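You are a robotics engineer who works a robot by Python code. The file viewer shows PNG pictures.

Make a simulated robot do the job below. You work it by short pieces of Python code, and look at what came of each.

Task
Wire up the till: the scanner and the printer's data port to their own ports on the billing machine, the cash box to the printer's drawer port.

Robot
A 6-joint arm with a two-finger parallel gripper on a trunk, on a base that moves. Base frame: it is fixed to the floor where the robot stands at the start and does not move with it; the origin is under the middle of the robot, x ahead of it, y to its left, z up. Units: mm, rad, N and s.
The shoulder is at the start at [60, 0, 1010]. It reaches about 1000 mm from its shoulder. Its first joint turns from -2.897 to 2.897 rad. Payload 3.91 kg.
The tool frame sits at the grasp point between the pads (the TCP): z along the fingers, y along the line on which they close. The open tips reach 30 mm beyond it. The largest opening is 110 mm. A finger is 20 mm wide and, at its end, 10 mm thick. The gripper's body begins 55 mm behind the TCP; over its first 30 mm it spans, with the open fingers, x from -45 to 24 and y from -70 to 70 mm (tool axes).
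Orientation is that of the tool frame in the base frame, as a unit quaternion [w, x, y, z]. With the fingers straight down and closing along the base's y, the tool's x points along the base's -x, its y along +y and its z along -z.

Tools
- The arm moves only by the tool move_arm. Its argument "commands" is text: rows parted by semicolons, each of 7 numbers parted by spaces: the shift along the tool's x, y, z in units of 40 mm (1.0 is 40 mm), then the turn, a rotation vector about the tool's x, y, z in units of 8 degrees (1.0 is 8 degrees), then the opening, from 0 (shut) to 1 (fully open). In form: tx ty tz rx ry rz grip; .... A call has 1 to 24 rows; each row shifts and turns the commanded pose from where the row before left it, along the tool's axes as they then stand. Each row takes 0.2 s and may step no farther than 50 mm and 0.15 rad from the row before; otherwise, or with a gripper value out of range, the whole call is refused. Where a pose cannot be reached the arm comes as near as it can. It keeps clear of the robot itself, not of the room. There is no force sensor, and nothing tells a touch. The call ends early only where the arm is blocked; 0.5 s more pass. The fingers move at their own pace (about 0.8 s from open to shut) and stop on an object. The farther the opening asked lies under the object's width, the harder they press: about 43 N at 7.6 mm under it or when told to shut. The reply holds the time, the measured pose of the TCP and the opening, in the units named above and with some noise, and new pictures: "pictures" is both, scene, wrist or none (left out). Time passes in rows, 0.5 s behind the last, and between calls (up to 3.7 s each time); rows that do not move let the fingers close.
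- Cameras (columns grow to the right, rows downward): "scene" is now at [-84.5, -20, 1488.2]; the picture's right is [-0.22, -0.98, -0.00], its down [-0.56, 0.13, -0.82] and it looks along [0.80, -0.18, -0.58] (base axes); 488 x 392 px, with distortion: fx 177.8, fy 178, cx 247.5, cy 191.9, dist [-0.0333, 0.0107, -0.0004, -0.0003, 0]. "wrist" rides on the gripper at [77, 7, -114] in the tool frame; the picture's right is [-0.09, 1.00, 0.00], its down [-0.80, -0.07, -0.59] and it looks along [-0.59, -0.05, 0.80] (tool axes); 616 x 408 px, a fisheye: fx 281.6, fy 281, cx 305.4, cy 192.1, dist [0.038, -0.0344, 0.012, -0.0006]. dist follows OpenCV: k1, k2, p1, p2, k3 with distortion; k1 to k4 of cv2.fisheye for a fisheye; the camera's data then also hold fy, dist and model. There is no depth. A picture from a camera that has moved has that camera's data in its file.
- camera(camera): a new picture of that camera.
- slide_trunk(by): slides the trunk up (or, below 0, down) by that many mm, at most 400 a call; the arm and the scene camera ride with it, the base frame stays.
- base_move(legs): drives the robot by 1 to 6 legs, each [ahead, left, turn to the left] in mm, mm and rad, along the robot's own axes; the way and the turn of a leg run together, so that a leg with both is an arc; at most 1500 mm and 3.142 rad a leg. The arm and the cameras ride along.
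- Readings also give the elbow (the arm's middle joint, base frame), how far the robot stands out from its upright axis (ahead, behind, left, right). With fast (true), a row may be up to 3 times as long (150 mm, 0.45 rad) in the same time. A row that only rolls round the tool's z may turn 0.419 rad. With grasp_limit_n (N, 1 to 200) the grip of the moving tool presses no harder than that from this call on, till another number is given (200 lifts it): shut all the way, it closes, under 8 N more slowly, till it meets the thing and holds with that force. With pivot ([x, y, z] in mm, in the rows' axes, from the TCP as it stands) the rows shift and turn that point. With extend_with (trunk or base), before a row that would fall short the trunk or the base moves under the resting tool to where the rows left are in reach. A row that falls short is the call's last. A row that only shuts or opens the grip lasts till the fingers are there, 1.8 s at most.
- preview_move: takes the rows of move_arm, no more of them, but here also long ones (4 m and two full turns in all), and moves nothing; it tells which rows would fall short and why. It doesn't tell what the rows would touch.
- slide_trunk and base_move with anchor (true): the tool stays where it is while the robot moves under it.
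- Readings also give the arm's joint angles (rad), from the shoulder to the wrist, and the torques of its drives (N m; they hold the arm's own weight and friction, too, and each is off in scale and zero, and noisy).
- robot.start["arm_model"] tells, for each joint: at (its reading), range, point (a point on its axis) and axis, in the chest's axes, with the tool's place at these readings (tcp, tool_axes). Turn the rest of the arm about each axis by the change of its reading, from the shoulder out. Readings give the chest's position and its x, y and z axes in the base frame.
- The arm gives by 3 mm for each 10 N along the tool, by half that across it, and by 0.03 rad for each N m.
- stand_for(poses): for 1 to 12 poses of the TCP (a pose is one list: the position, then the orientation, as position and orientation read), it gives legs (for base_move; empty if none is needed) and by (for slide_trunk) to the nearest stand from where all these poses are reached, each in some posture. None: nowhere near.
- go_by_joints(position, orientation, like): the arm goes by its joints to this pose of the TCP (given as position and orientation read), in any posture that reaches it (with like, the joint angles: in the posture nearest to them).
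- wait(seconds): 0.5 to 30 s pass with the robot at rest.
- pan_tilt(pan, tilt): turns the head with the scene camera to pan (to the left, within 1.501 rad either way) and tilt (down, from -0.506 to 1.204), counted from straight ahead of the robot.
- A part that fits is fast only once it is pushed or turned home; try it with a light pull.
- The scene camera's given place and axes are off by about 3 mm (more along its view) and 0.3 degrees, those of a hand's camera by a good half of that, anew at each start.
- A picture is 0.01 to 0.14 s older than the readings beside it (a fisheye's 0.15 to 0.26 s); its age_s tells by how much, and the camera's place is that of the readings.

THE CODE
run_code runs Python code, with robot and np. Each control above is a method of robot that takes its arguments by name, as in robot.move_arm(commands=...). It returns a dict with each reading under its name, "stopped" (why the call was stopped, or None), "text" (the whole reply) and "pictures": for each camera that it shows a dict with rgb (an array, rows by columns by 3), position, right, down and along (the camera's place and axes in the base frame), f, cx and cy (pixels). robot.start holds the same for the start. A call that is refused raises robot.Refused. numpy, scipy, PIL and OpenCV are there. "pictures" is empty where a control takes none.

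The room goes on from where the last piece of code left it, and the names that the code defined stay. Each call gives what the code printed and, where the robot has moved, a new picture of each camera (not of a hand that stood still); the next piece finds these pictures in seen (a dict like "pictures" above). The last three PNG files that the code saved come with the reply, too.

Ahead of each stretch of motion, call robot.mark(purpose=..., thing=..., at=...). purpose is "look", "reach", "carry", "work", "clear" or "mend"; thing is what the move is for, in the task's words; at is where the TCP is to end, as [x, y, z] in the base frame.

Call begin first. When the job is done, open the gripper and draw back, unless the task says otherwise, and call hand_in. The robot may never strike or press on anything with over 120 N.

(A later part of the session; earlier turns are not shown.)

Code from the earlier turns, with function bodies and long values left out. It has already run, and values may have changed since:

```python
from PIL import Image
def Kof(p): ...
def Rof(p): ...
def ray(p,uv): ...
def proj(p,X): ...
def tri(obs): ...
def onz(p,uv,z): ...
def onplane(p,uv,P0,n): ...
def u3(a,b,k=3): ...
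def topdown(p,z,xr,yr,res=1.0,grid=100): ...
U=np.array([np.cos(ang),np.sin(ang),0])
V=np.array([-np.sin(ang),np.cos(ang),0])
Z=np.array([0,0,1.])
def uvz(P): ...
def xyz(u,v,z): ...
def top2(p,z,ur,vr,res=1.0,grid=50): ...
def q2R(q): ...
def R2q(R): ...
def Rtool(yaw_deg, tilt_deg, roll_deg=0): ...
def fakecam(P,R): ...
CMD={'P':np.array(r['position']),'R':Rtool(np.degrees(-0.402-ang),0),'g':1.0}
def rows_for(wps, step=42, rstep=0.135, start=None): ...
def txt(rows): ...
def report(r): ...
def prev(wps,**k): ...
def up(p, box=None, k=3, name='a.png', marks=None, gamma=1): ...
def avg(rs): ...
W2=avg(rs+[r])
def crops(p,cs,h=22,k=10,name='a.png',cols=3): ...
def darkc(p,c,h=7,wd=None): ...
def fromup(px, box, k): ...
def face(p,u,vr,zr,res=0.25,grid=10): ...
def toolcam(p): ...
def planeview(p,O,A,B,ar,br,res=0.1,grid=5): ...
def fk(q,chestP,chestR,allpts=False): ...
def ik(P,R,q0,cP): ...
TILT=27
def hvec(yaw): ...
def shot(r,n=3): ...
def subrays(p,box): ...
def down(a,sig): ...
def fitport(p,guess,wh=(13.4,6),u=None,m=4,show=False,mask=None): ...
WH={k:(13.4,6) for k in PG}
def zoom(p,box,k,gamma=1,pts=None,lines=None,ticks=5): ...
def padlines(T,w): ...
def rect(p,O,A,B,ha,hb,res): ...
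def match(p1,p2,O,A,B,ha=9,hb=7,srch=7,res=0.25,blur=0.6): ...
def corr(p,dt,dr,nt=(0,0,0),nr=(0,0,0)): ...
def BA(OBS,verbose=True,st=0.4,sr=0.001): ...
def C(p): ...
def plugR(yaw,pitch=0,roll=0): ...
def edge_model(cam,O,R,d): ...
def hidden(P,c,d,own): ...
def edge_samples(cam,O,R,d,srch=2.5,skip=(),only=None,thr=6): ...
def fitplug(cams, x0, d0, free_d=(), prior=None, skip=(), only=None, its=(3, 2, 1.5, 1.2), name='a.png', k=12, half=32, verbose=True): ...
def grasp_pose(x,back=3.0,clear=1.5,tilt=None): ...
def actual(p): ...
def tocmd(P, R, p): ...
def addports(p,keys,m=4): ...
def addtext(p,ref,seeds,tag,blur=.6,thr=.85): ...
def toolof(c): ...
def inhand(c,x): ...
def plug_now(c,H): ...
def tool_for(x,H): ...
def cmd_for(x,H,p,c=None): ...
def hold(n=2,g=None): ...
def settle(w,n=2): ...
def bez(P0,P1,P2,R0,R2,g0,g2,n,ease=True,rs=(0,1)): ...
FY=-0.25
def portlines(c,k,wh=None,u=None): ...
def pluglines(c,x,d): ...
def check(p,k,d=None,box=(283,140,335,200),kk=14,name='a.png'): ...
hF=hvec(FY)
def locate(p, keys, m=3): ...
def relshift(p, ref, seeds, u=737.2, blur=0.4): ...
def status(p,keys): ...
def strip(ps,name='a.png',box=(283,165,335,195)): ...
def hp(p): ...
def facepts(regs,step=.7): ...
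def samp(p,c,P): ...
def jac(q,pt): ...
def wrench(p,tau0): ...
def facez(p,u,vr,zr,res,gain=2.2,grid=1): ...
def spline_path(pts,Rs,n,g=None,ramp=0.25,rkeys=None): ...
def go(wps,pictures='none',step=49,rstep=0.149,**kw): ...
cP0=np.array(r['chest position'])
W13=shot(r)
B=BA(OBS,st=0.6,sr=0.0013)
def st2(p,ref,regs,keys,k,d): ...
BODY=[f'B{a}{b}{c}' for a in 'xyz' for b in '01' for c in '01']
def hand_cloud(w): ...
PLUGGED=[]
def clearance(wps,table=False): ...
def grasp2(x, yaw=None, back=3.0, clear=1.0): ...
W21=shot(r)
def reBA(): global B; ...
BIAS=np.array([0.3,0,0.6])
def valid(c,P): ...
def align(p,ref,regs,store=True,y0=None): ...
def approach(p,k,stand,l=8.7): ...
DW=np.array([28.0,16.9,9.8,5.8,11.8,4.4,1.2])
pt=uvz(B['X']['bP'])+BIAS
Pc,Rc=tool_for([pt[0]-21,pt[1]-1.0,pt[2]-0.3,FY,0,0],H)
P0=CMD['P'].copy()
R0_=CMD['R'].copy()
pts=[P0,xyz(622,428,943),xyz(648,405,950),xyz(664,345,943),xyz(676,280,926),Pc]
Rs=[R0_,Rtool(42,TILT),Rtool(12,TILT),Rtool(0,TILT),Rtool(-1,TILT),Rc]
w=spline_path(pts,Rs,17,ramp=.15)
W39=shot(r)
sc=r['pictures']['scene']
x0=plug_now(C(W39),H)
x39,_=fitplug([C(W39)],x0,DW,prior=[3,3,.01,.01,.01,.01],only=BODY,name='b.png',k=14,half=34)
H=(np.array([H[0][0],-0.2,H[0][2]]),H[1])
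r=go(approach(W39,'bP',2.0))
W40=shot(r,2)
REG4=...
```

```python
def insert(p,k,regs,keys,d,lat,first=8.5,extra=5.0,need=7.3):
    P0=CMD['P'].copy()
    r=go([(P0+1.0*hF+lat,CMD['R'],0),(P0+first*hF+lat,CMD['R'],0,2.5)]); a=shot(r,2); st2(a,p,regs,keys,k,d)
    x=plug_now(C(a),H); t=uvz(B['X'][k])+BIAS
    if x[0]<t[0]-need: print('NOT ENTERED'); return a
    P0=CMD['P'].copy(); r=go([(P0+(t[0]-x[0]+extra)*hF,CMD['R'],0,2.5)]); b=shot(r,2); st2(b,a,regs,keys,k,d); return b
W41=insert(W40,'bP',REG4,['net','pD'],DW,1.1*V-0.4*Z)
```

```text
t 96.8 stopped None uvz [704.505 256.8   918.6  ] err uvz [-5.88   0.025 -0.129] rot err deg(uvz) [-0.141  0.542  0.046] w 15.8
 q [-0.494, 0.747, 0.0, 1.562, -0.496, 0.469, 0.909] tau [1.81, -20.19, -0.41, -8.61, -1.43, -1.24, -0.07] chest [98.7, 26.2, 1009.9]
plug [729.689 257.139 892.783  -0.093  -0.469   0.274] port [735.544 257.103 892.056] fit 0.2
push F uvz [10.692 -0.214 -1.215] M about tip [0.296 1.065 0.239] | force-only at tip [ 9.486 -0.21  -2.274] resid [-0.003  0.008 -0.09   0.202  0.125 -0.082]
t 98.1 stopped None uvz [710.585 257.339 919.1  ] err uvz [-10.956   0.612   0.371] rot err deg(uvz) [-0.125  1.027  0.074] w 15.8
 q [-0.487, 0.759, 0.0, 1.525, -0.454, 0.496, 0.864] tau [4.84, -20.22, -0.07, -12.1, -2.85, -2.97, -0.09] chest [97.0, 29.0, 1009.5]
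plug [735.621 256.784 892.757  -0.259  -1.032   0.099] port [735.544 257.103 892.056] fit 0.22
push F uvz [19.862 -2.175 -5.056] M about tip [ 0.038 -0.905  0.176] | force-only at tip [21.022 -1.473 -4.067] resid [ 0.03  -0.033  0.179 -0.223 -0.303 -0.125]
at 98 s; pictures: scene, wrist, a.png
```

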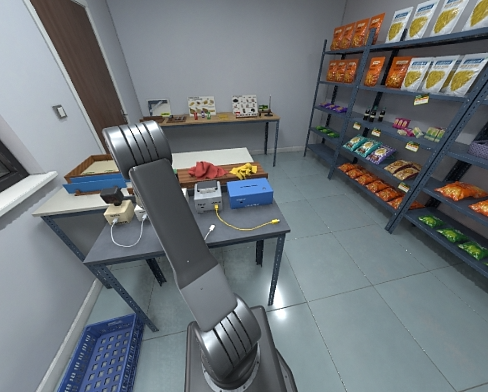

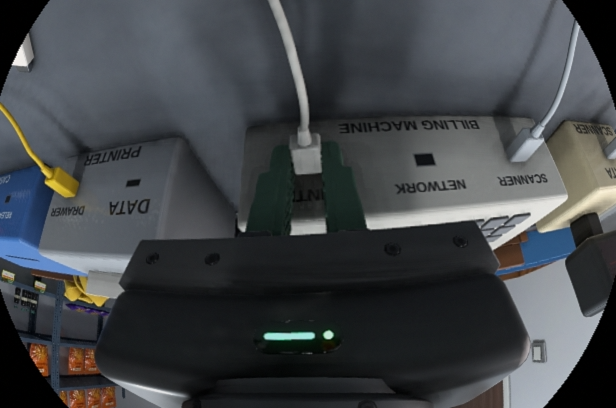

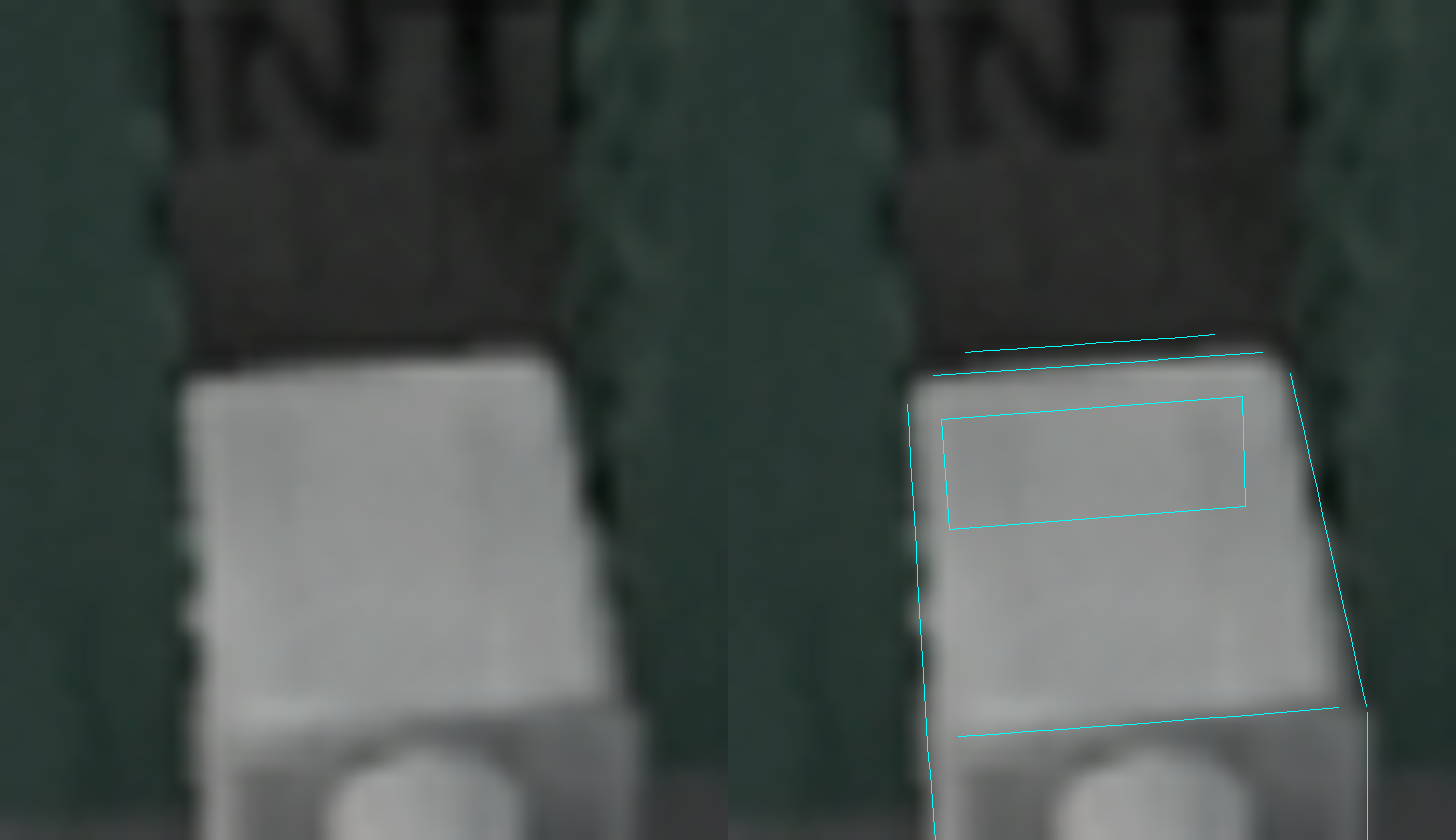

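```python
P0=CMD['P'].copy()
r=go([(P0-11.8*hF,CMD['R'],0,4)],pictures='scene'); W42=shot(r,2); st2(W42,W41,REG4,['net','pD'],'bP',DW)
sc=r['pictures']['scene']; top2(sc,858,(520,720),(-20,200),0.2,10).save('b.png')
g1=uvz(onz(C(W39),(39,90),860.6)); g2=uvz(onz(C(W39),(32,58),860.6)); print(g1,g2)
xw,_=fitplug([C(W39)],[g1[0],g1[1],855.8,np.degrees(np.arctan2(g1[1]-g2[1],g1[0]-g2[0])),0,0],DW,prior=[5,5,.01,8,.01,.01],only=BODY,its=(4,3,2,1.2),name='c.png',half=34)
```

```text
t 99.1 stopped None uvz [710.992 258.166 918.9  ] err uvz [1.251 1.388 0.171] rot err deg(uvz) [-0.09  -0.271  0.034] w 15.8
 q [-0.49, 0.75, 0.0, 1.56, -0.511, 0.459, 0.922] tau [0.53, -20.6, -0.25, -3.68, -0.53, 0.44, 0.01] chest [99.7, 25.7, 1011.3]
plug [735.625 256.802 892.685  -0.242   0.054   0.141] port [735.544 257.103 892.056] fit 0.21
push F uvz [-3.59  -2.635  0.982] M about tip [0.316 0.33  0.228] | force-only at tip [-3.858 -2.301  0.749] resid [ 0.027 -0.016  0.018  0.122 -0.092 -0.051]
[628.054  82.302 860.6  ] [603.657  99.794 860.6  ]
pose [626.786  80.473 855.8   -34.473   0.     -0.   ] sd [0.162 0.178 0.01  0.761 0.01  0.01 ] dims [28.  16.9  9.8  5.8 11.8  4.4  1.2] rms 0.49 [89]
at 99 s; pictures: scene, wrist, a.png, b.png, c.png
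```

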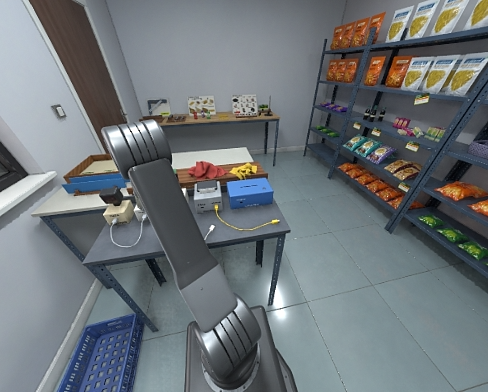

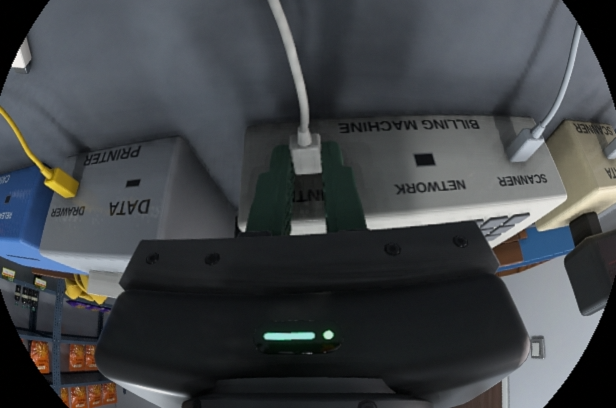

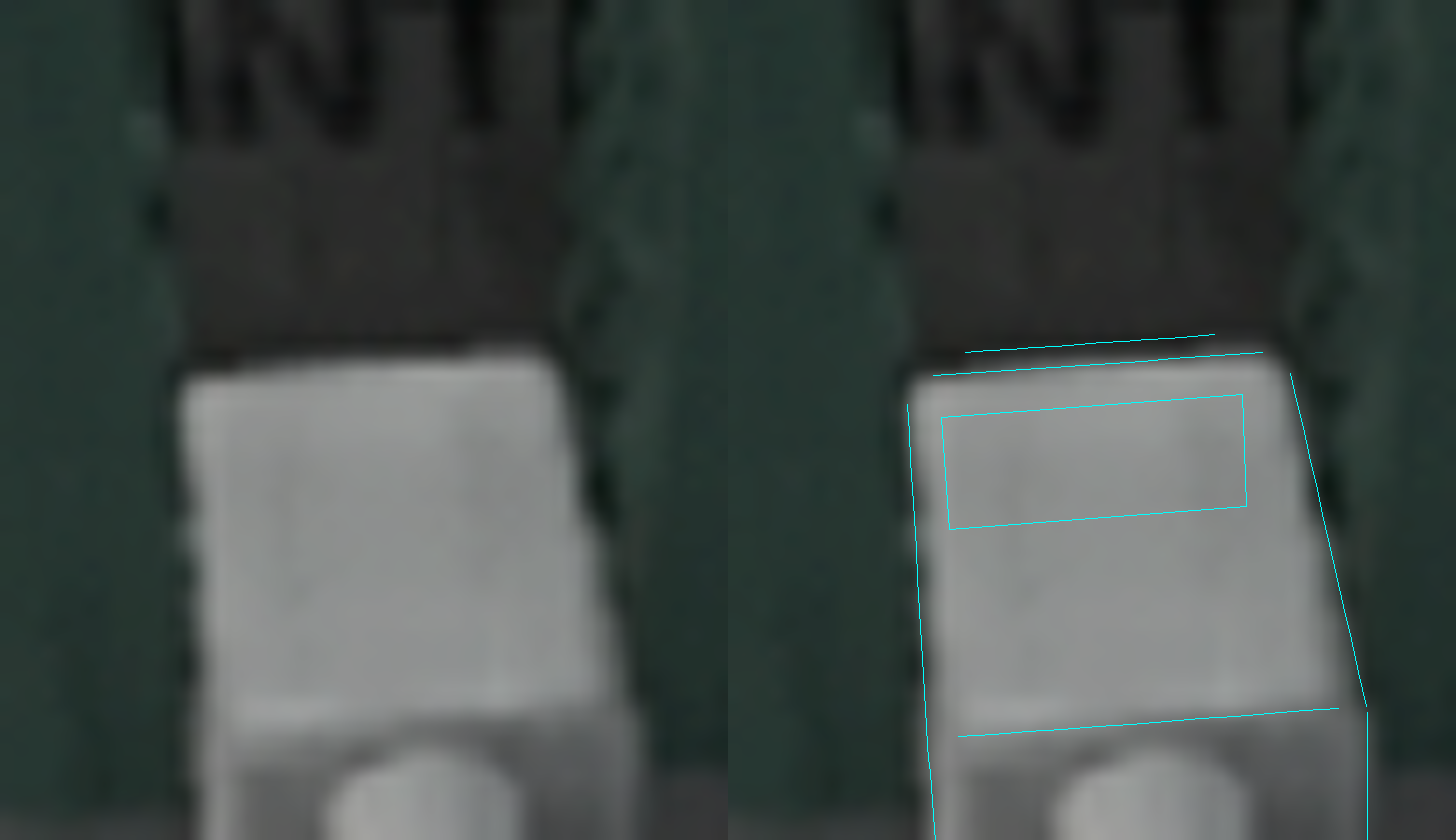

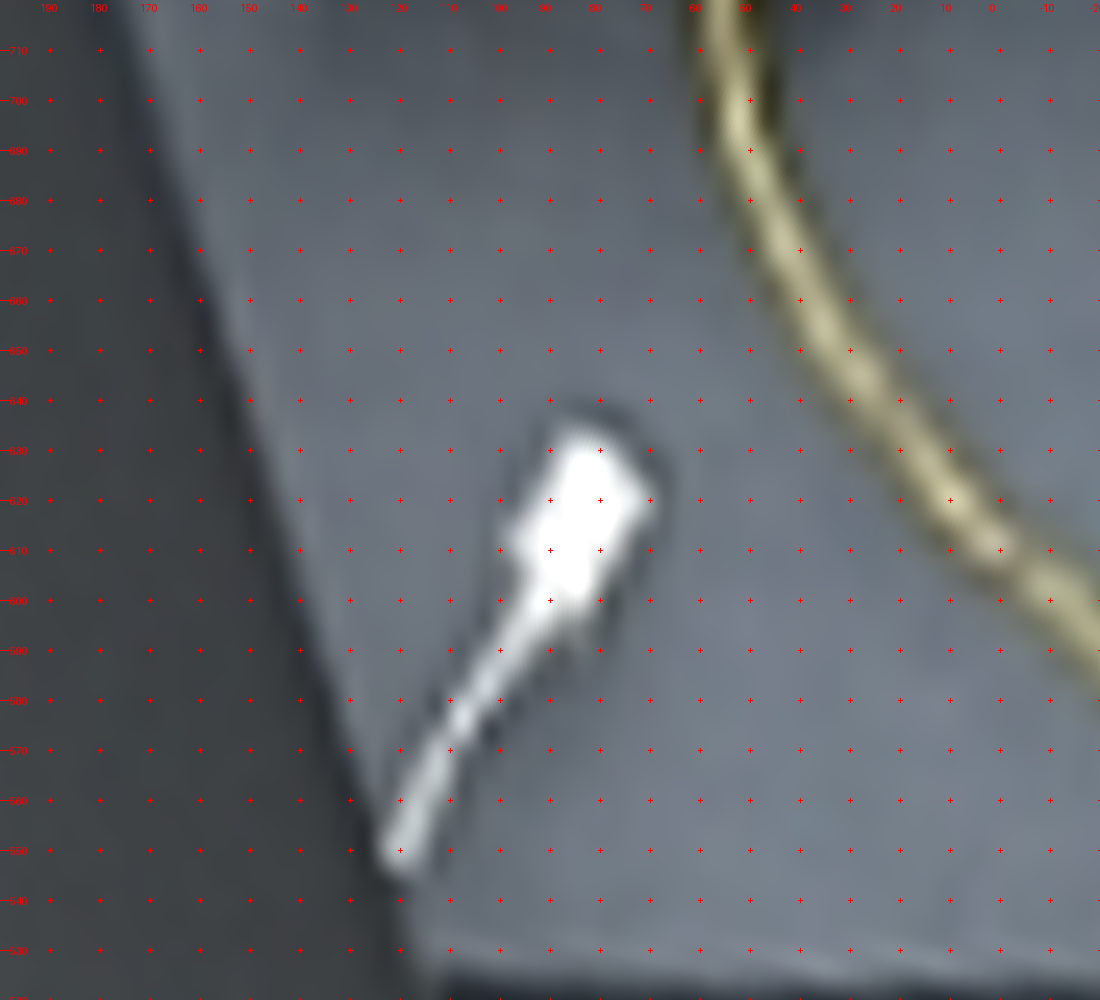

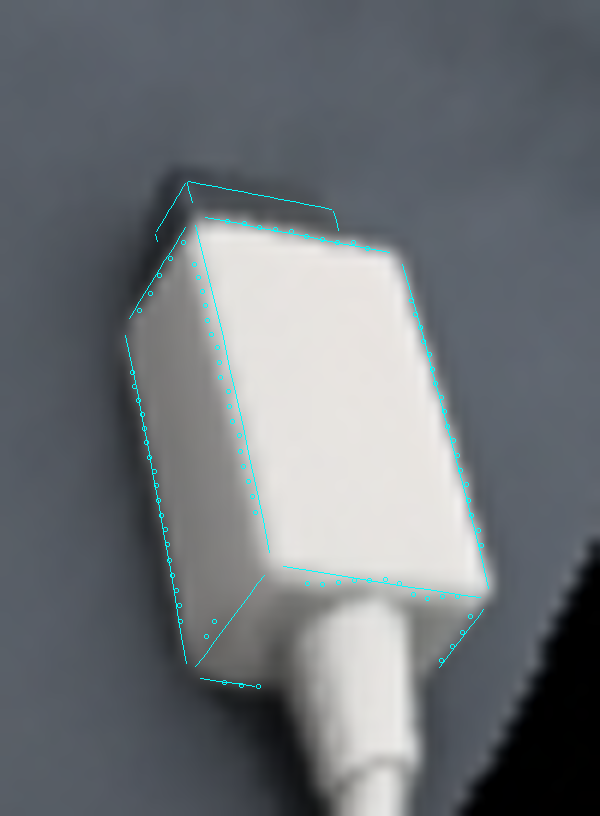

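```python
PLUGGED.append('bP')
Pg,Rg=grasp2(xw); Ppre=Pg+24*Z-8*hvec(xw[3])
P0=CMD['P']+1.6*hF; R0_=CMD['R'].copy()
pts=[P0,P0+xyz(-10,0,20),xyz(676,212,947),xyz(622,135,932),Ppre]; Rs=[R0_,R0_,Rtool(-10,TILT),Rtool(-27,TILT),Rg]
wb=spline_path(pts,Rs,11,g=(.29,.3),ramp=.25); print(uvz(Pg),clearance(wb[3:]),len(rows_for(wb,49,.149)[0]))
q=W42['q']
for w_ in wb: q,e=ik(w_[0],w_[1],q,cP0); print(q.round(2),end=' ')
robot.mark(purpose="clear",thing="white lead's plug in the billing machine's printer port",at=[float(a) for a in P0])
r=go([(P0,R0_,0.0),(P0,R0_,0.29)])
robot.mark(purpose="reach",thing="white data lead's plug for the printer",at=[float(a) for a in Pg])
r=go(settle(wb,1)); W43=shot(r); up(W43)
```

```text
[605.739  94.923 883.27 ] {'plug_bP': 19.6, 'table': 25.0} 11
[-0.5   0.74  0.    1.56 -0.49  0.48  0.91] [-0.5   0.7   0.    1.57 -0.48  0.5   0.9 ] [-0.49  0.67  0.    1.61 -0.53  0.52  1.  ] [-0.47  0.64  0.    1.68 -0.59  0.51  1.11] [-0.44  0.61  0.    1.74 -0.65  0.5   1.22] [-0.42  0.59  0.    1.8  -0.71  0.5   1.34] [-0.4   0.58  0.    1.86 -0.77  0.49  1.45] [-0.38  0.57  0.    1.91 -0.84  0.48  1.58] [-0.35  0.58  0.    1.96 -0.91  0.46  1.7 ] [-0.32  0.59  0.    1.99 -0.98  0.45  1.78] [-0.31  0.59  0.    2.   -1.01  0.44  1.83] t 100.4 stopped None uvz [709.771 257.207 919.6  ] err uvz [-1.57   0.436  0.871] rot err deg(uvz) [-0.112 -0.162  0.029] w 31.6
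 q [-0.49, 0.75, 0.0, 1.56, -0.513, 0.459, 0.922] tau [0.09, -19.85, -0.27, -5.91, -0.72, -0.2, -0.04] chest [98.8, 27.8, 1010.1]
t 103.4 stopped None uvz [596.969 100.28  907.9  ] err uvz [-2.175  0.829  0.63 ] rot err deg(uvz) [-0.076 -0.043  0.104] w 31.6
 q [-0.316, 0.588, 0.0, 2.004, -1.007, 0.443, 1.826] tau [-0.23, -14.78, -0.22, -3.78, -0.41, 0.15, -0.05] chest [98.4, 27.5, 1010.1]
at 103 s; pictures: scene, wrist, a.png
```

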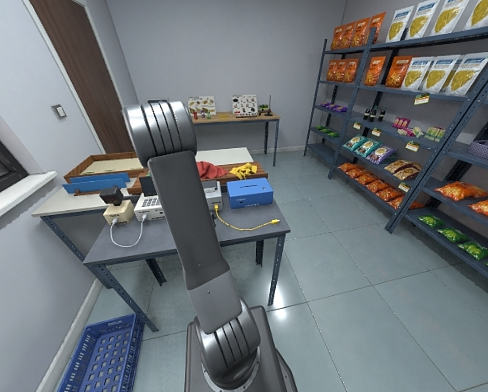

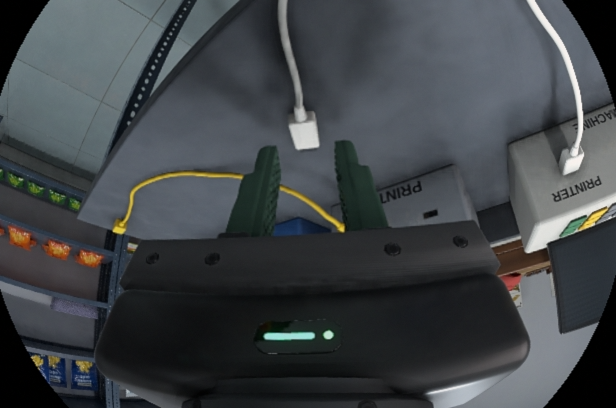

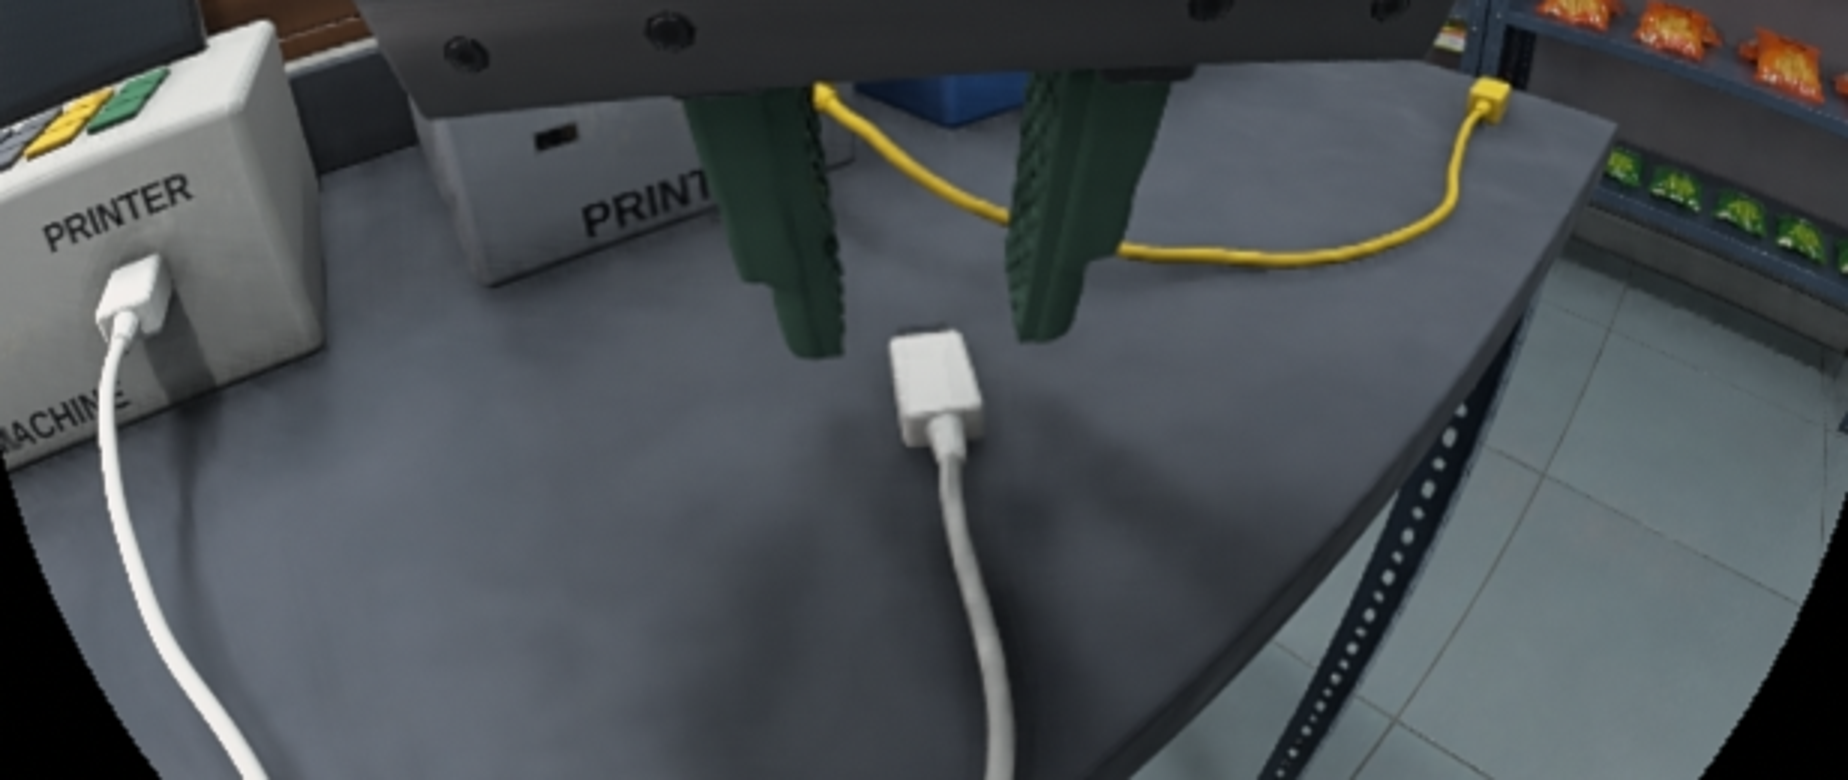

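```python
REG5=[(235,282,905,920),(119,137,886,898),(88,130,856,868)]
locate(W43,['pD'],m=5); print(align(W43,W13,REG5))
xw1,_=fitplug([C(W43)],np.r_[xw[:2],855.8,xw[3],0,0],DW,prior=[5,5,.01,5,.01,.01],only=BODY,its=(4,3,2,1.2),name='b.png',k=14,half=30)
fitplug([C(W39),C(W43)],xw1,DW,prior=[5,5,3,5,3,3],only=BODY,name=None)
Pg,Rg=grasp2(xw1,clear=1.5); Pa,Ra=toolof(C(W43)); Pc=CMD['P']+(Pg-Pa); Rc=Rg@Ra.T@CMD['R']; print(uvz(Pg),uvz(Pc),uvz(Pa))
assert np.linalg.norm(xw1[:2]-xw[:2])<6
r=go([(Pc+7*Z,Rc,.29,20),(Pc,Rc,.29),(Pc,Rc,.29),(Pc,Rc,0)]); W44=shot(r)
print(align(W44,W43,REG5+[(282,325,856,868)])); Pa,Ra=toolof(C(W44)); print(uvz(Pa))
x44,_=fitplug([C(W44)],np.r_[xw1[:2],855.75,xw1[3],0,0],DW,prior=[3,3,.01,.5,.01,.01],only=BODY,k=14,half=34)
H=inhand(C(W44),x44); print(H[0])
```

```text
bad pD 13.433790151716078
(array([-0.491, -0.325,  0.825, -1.227,  0.008,  0.147]), np.float64(0.41055749859494933))
pose [626.164  79.701 855.8   -31.906   0.     -0.   ] sd [0.146 0.149 0.01  0.493 0.01  0.01 ] dims [28.  16.9  9.8  5.8 11.8  4.4  1.2] rms 0.55 [93]
pose [627.959  78.151 854.234 -32.409   1.499  -3.076] sd [0.135 0.163 0.    0.444 0.405 0.834] dims [28.  16.9  9.8  5.8 11.8  4.4  1.2] rms 0.49 [88, 75]
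[604.492  93.194 883.77 ] [606.144  92.467 882.594] [597.491 100.178 908.446]
t 105.3 stopped None uvz [604.756  93.282 882.3  ] err uvz [-1.389  0.814 -0.294] rot err deg(uvz) [ 0.317  0.013 -0.144] w 15.5
 q [-0.255, 0.649, 0.0, 2.023, -1.204, 0.358, 1.946] tau [0.21, -15.58, -0.26, -3.36, -0.31, 0.14, 0.0] chest [98.5, 27.4, 1010.1]
(array([ 0.3  , -0.818, -0.915, -0.621,  0.628,  0.07 ]), np.float64(0.5997132285059402))
[604.003  93.182 883.222]
pose [626.43   79.117 855.75  -31.979   0.      0.   ] sd [0.175 0.2   0.01  0.442 0.01  0.01 ] dims [28.  16.9  9.8  5.8 11.8  4.4  1.2] rms 0.9 [79]
[-11.252  -0.111  36.454]
at 105 s; pictures: scene, wrist, b.png, a.png
```

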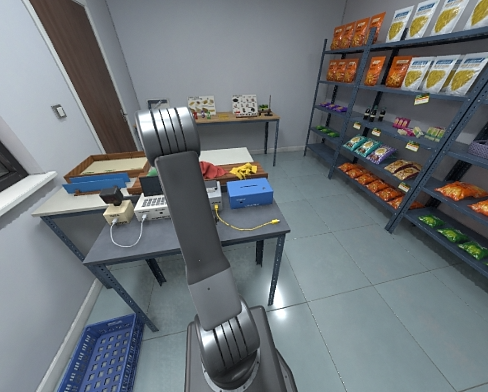

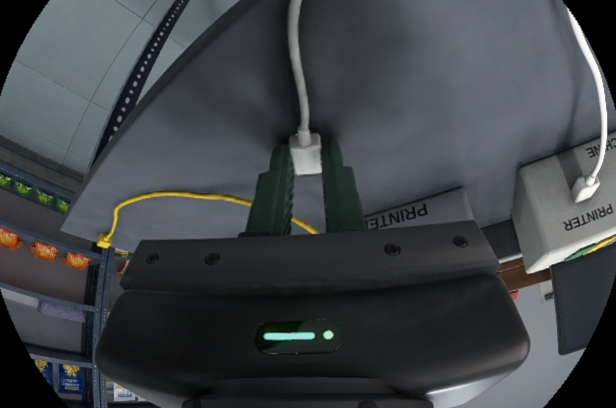

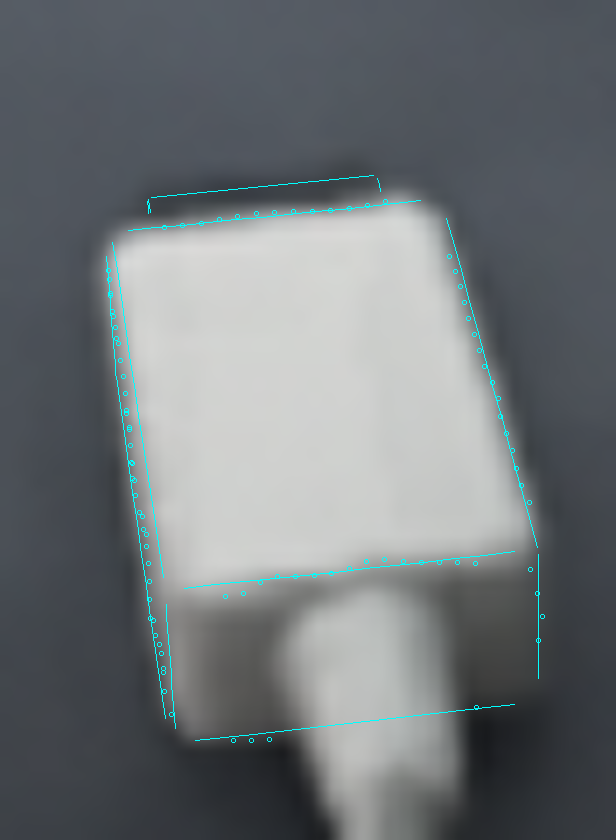

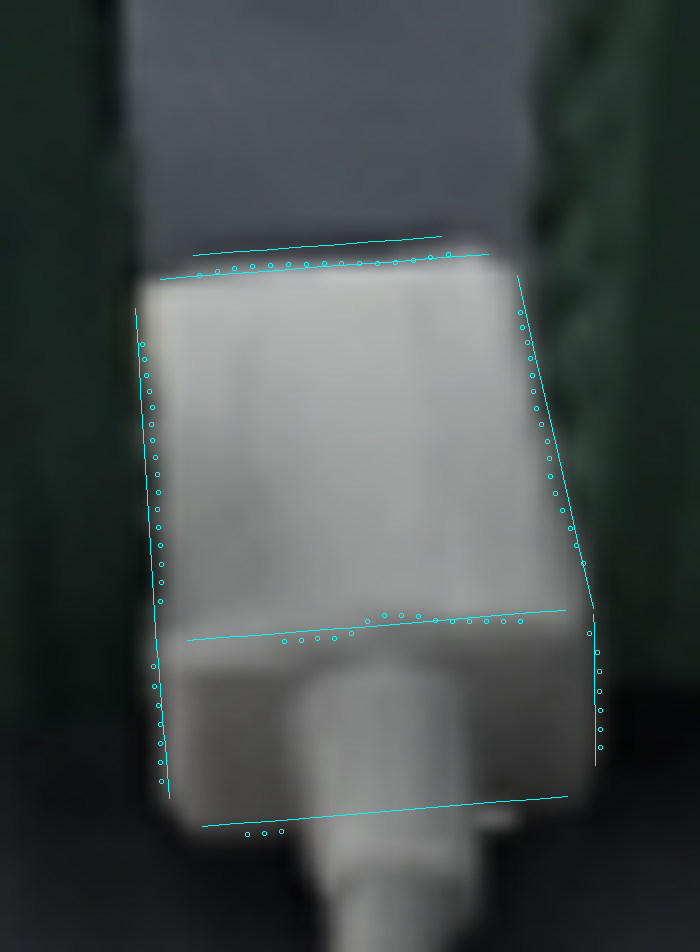

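```python
pt=uvz(B['X']['pD'])+BIAS
Pc,Rc=tool_for([pt[0]-20,pt[1]-1.0,pt[2]-0.3,FY,0,0],H); print(uvz(Pc))
P0=CMD['P'].copy(); R0_=CMD['R'].copy()
pts=[P0,P0+xyz(7,1,17),xyz(642,110,917),xyz(670,123,920),Pc]
Rs=[R0_,Rtool(-29,TILT),Rtool(-15,TILT),Rtool(-4,TILT),Rc]
w=spline_path(pts,Rs,9,ramp=.25); print(clearance(w),len(rows_for(w,49,.149)[0]))
robot.mark(purpose="carry",thing="white data lead's plug to the printer's data port",at=[float(a) for a in Pc+20*U])
r=go(settle(w,1),pictures='scene'); W45=shot(r); up(W45)
addports(W45,['net','cash'],m=4); addports(W45,['pD'],m=1)
addtext(W45,W21,[(348,912),(335,912),(318,912),(270,912),(248,912)],'c',blur=.9)
addtext(W45,W2,[(142,912),(120,912),(270,912),(248,912),(-65,912),(-92,912),(112,862),(-120,862),(-150,862)],'b',blur=.9,thr=.92)
```

```text
[688.871 127.097 919.846]
{'printer': 23.1, 'table': 5.3} 9
t 107.5 stopped None uvz [688.436 129.039 919.6  ] err uvz [-0.435  1.942 -0.246] rot err deg(uvz) [-0.117 -0.033  0.063] w 15.5
 q [-0.267, 0.66, 0.0, 1.712, -0.382, 0.34, 0.611] tau [0.31, -17.65, -0.32, -5.41, -0.81, -0.47, 0.04] chest [98.6, 27.3, 1010.1]
net [545.617 168.07 ] vs model [ 0.948 -0.964] size [13.051  9.331  0.586] res 2.5
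cash [ 84.069 198.967] vs model [ 0.21  -2.369] size [12.458  8.251  0.428] res 1.4
pD [309.921 181.724] vs model [ 0.998 -1.605] size [12.754  5.536 -0.01 ] res 2.9
348 912 (0.99, array([ 1. , -1.2]))
335 912 (0.99, array([ 1.04, -1.24]))
318 912 (0.98, array([ 1.22, -1.17]))
270 912 (0.96, array([ 0.89, -1.28]))
248 912 (0.91, array([ 0.74, -1.28]))
142 912 (0.23, array([ 0.81, -1.68]))
120 912 (0.65, array([ 0.92, -1.67]))
270 912 (0.96, array([ 1.02, -1.19]))
248 912 (0.94, array([ 0.93, -1.2 ]))
-65 912 (0.96, array([ 0.24, -2.29]))
-92 912 (0.96, array([ 0.36, -2.11]))
112 862 None
-120 862 (0.97, array([ 0.06, -2.48]))
-150 862 (0.96, array([ 0.1 , -2.69]))
at 108 s; pictures: scene, wrist, a.png
```

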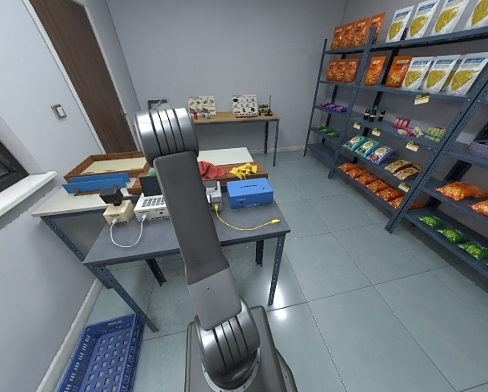

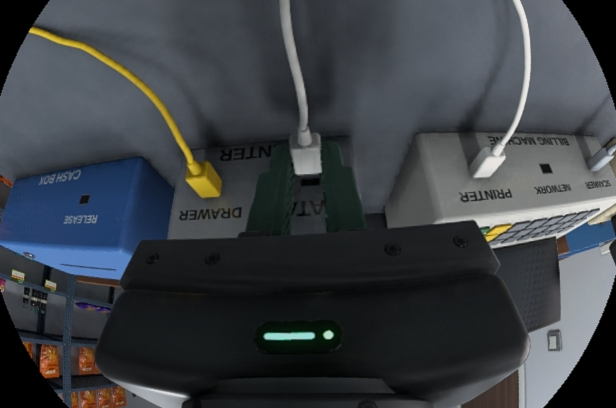

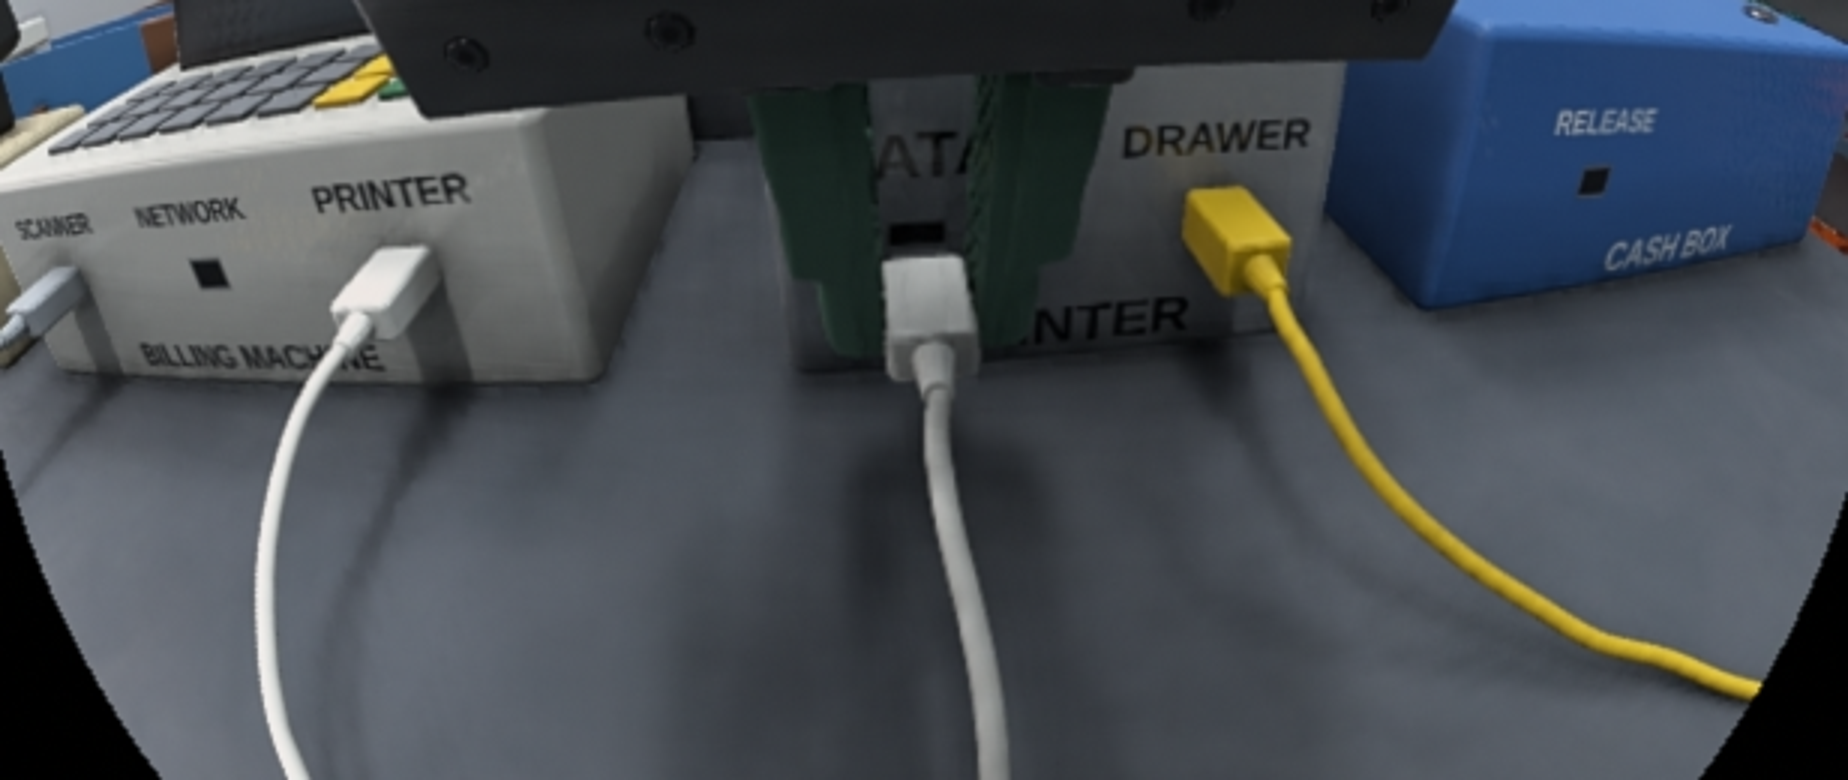

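```python
import inspect
reBA()
print({k:uvz(B['X'][k]).round(2) for k in B['X'] if isinstance(k,str) and k in WH})
x0=plug_now(C(W45),H); print('now',x0)
x,_=fitplug([C(W45)],x0,DW,prior=[3,3,.01,.01,.01,.01],only=BODY)
Image.fromarray(np.asarray(W45['rgb']).astype(np.uint8)).save('b.png')
```

```text
dt [ 0.295 -2.7   -2.705] dr [-1.808 -3.179 -2.308] face [735.831   5.23  891.958] {'scan': [737.14, 541.94, 892.02], 'bS': [736.42, 407.19, 891.9], 'net': [735.88, 332.22, 891.98], 'bP': [735.52, 257.15, 891.99], 'pD': [734.94, 128.13, 892.0], 'pDr': [734.84, 56.09, 891.92], 'cash': [734.06, -78.19, 891.9]}
{'bP': array([735.52, 257.15, 891.99]), 'bS': array([736.42, 407.19, 891.9 ]), 'cash': array([734.06, -78.19, 891.9 ]), 'net': array([735.88, 332.22, 891.98]), 'pD': array([734.94, 128.13, 892.  ]), 'pDr': array([734.84,  56.09, 891.92]), 'scan': array([737.14, 541.94, 892.02])}
now [714.125 128.411 893.144  -0.205  -0.082  -0.086]
pose [714.314 128.44  893.144  -0.205  -0.081  -0.086] sd [0.146 0.082 0.01  0.01  0.01  0.01 ] dims [28.  16.9  9.8  5.8 11.8  4.4  1.2] rms 0.8 [79]
at 108 s; pictures: a.png, b.png
```

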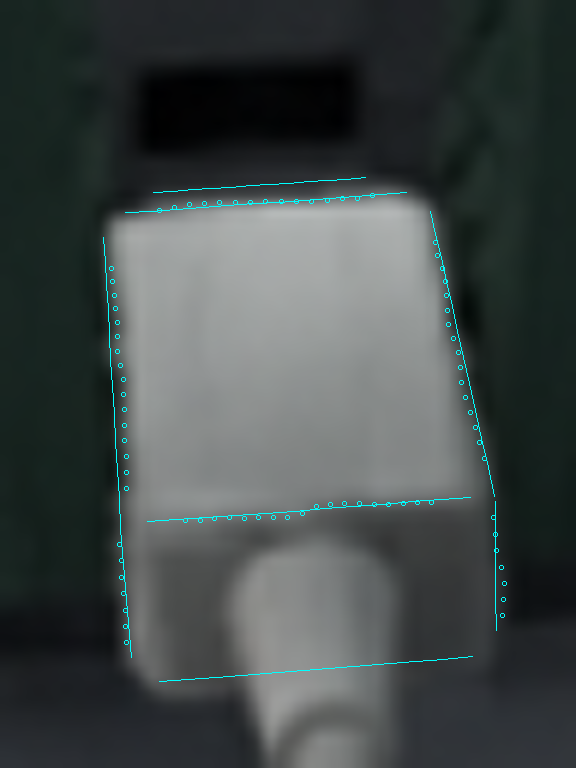

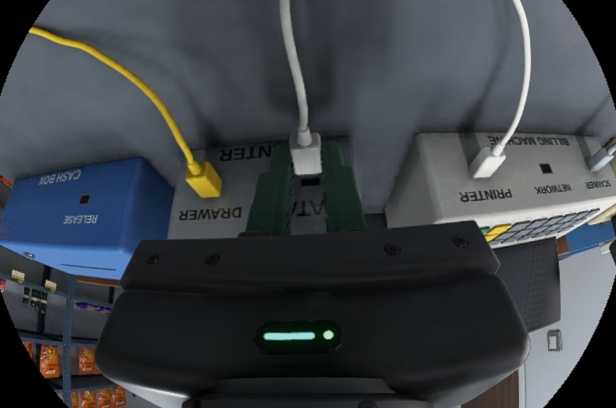

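```python
H=inhand(C(W45),x); H[0][1]=-0.2; print(H[0])
tgt=uvz(B['X']['pD'])+BIAS
Pend,_=cmd_for([tgt[0],tgt[1],tgt[2],FY,0,0],H,W45)
robot.mark(purpose="work",thing="printer's data lead into the printer's data port",at=[float(a) for a in Pend])
regs=[(305,360,905,920),(323,341,884,900),(235,282,905,920),(30,80,905,920),(72,105,856,868),(-102,-55,905,920),(-88,-69,884,900),(-175,-95,856,868)]
r=go(approach(W45,'pD',2.0)); W46=shot(r,2); tau0=np.array(W46['tau']); st2(W46,W45,regs,['net','cash'],'pD',DW)
```

```text
[-11.421  -0.2    36.539]
delta [10.189 -0.207 -0.577]
t 108.6 stopped None uvz [698.298 128.369 919.5  ] err uvz [-0.763  1.479  0.231] rot err deg(uvz) [-0.304  0.115 -0.055] w 15.5
 q [-0.264, 0.675, 0.0, 1.679, -0.361, 0.356, 0.585] tau [-0.17, -18.82, -0.28, -5.02, -0.84, -0.47, 0.03] chest [98.7, 27.3, 1010.1]
plug [724.331 127.51  892.234  -0.277  -0.047  -0.089] port [734.942 128.135 892.004] fit 0.23
push F uvz [0. 0. 0.] M about tip [0. 0. 0.] | force-only at tip [0. 0. 0.] resid [0. 0. 0. 0. 0. 0.]
at 109 s; pictures: scene, wrist, a.png
```

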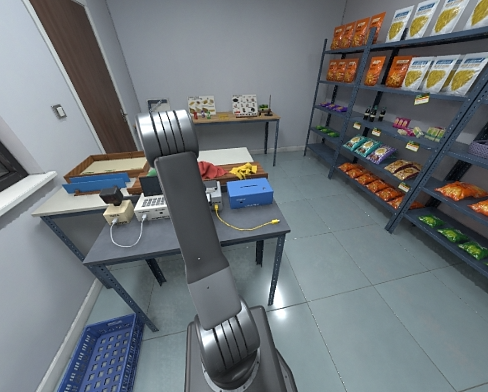

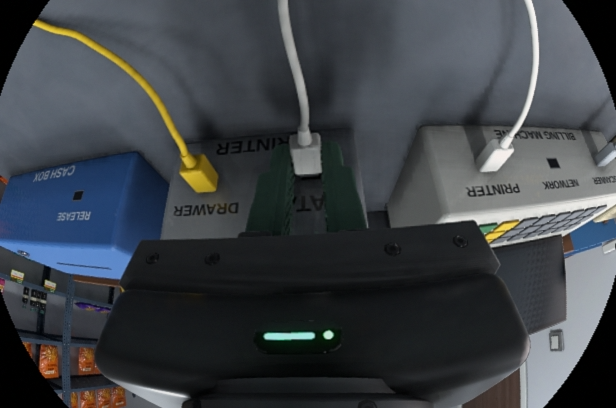

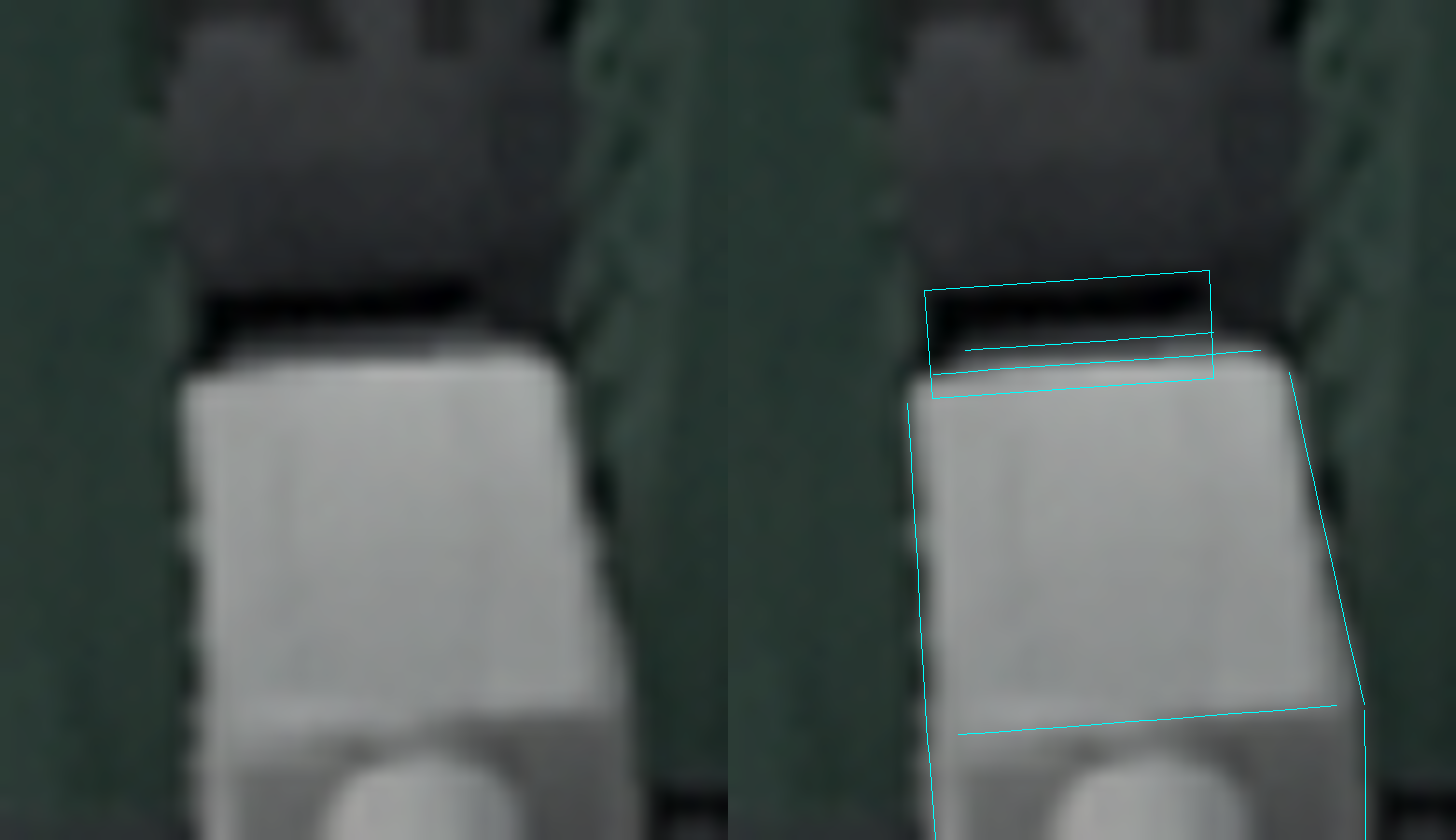

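```python
W47=insert(W46,'pD',regs,['net','cash'],DW,0.6*V+0.3*Z)
```

```text
t 109.7 stopped None uvz [703.537 127.568 918.6  ] err uvz [-4.024  0.116 -0.969] rot err deg(uvz) [-0.157  0.513  0.004] w 15.5
 q [-0.26, 0.688, 0.0, 1.651, -0.332, 0.374, 0.553] tau [0.79, -18.67, -0.29, -7.89, -1.21, -1.27, -0.04] chest [98.7, 26.4, 1010.0]
plug [728.856 127.548 891.788  -0.14   -0.337  -0.056] port [734.942 128.135 892.004] fit 0.2
push F uvz [ 8.667 -1.247 -0.423] M about tip [0.494 1.018 0.35 ] | force-only at tip [ 7.385 -0.837 -1.598] resid [-0.021  0.015 -0.119  0.103  0.247 -0.087]
t 111.0 stopped None uvz [709.367 127.674 918.7  ] err uvz [-9.58   0.271 -0.869] rot err deg(uvz) [-0.089  1.009 -0.187] w 15.5
 q [-0.257, 0.7, 0.0, 1.616, -0.298, 0.401, 0.52] tau [2.35, -20.71, -0.15, -11.66, -2.04, -3.1, -0.04] chest [97.0, 26.8, 1009.3]
plug [736.108 127.955 891.846  -0.317  -0.972  -0.101] port [734.942 128.135 892.004] fit 0.2
push F uvz [14.715 -3.145  0.333] M about tip [0.422 0.014 0.355] | force-only at tip [14.807 -2.511  0.42 ] resid [ 0.026 -0.014  0.057  0.052 -0.147 -0.121]
at 111 s; pictures: scene, wrist, a.png
```

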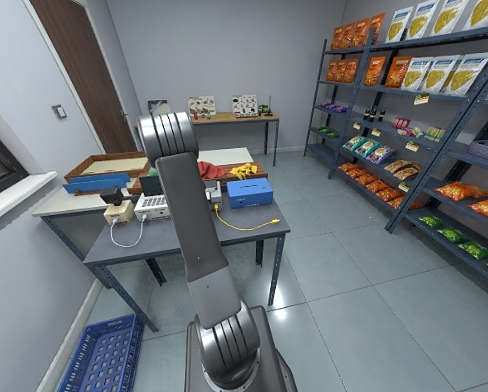

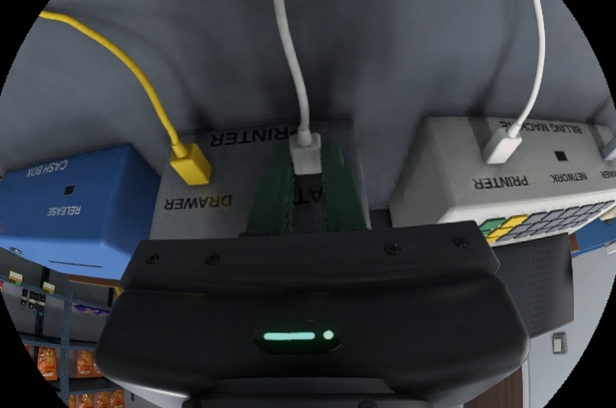

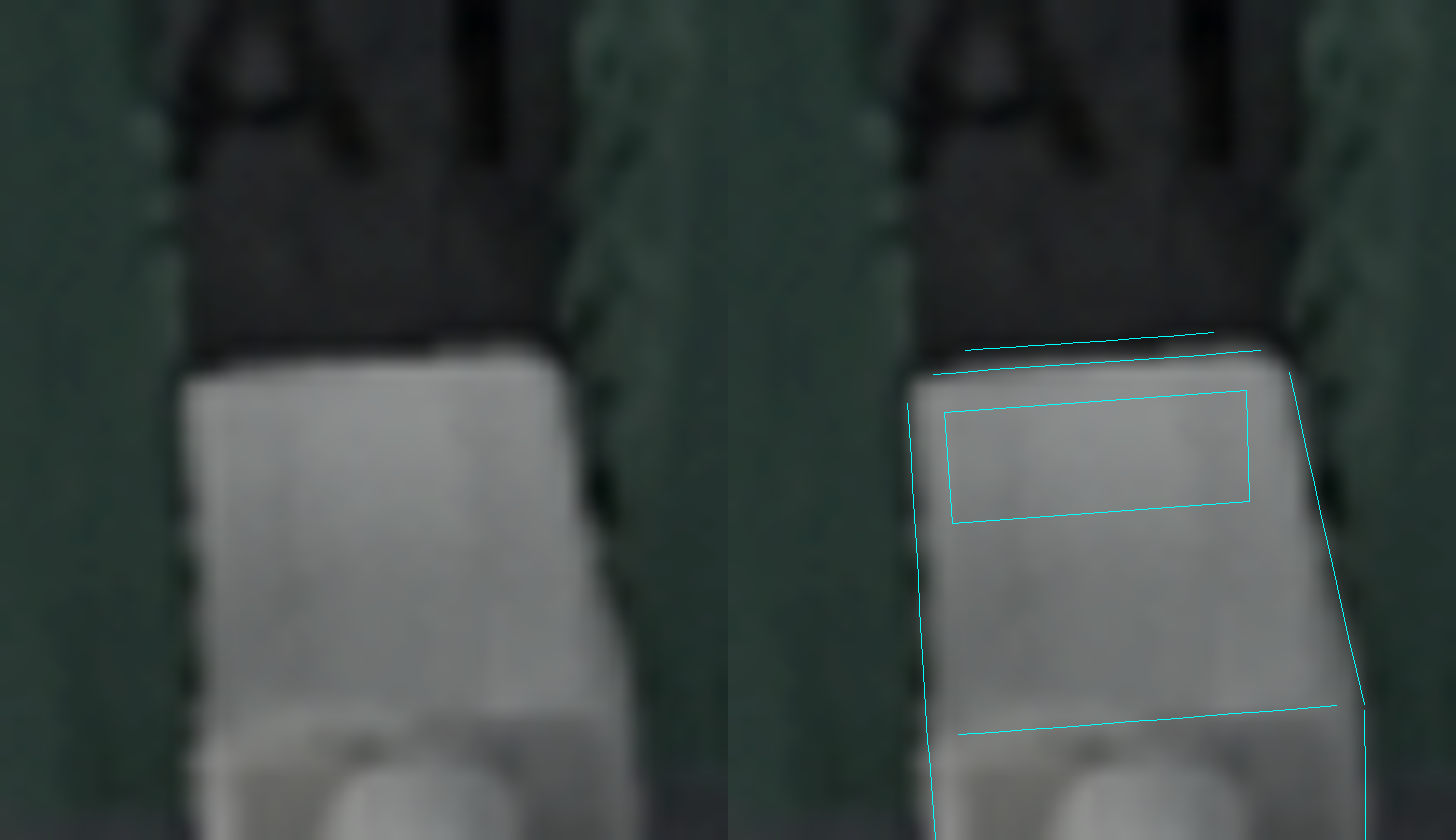

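```python
P0=CMD['P'].copy(); r=go([(P0-11.6*hF,CMD['R'],0,4)]); W48=shot(r,2); st2(W48,W47,regs,['net','cash'],'pD',DW)
```

```text
t 111.9 stopped None uvz [709.498 128.383 917.9  ] err uvz [ 2.151  0.929 -1.669] rot err deg(uvz) [ 0.162 -0.5    0.033] w 15.5
 q [-0.257, 0.689, 0.0, 1.655, -0.349, 0.351, 0.569] tau [-0.62, -18.89, -0.23, -1.56, -0.01, 1.4, -0.07] chest [100.6, 26.0, 1010.4]
plug [736.085 127.959 891.81   -0.317   0.406   0.19 ] port [734.942 128.135 892.004] fit 0.2
push F uvz [-6.967 -1.186  4.136] M about tip [1.096 1.948 0.718] | force-only at tip [-9.331 -0.305  1.917] resid [-0.033  0.019 -0.205  0.274  0.399 -0.109]
at 112 s; pictures: scene, wrist, a.png
```

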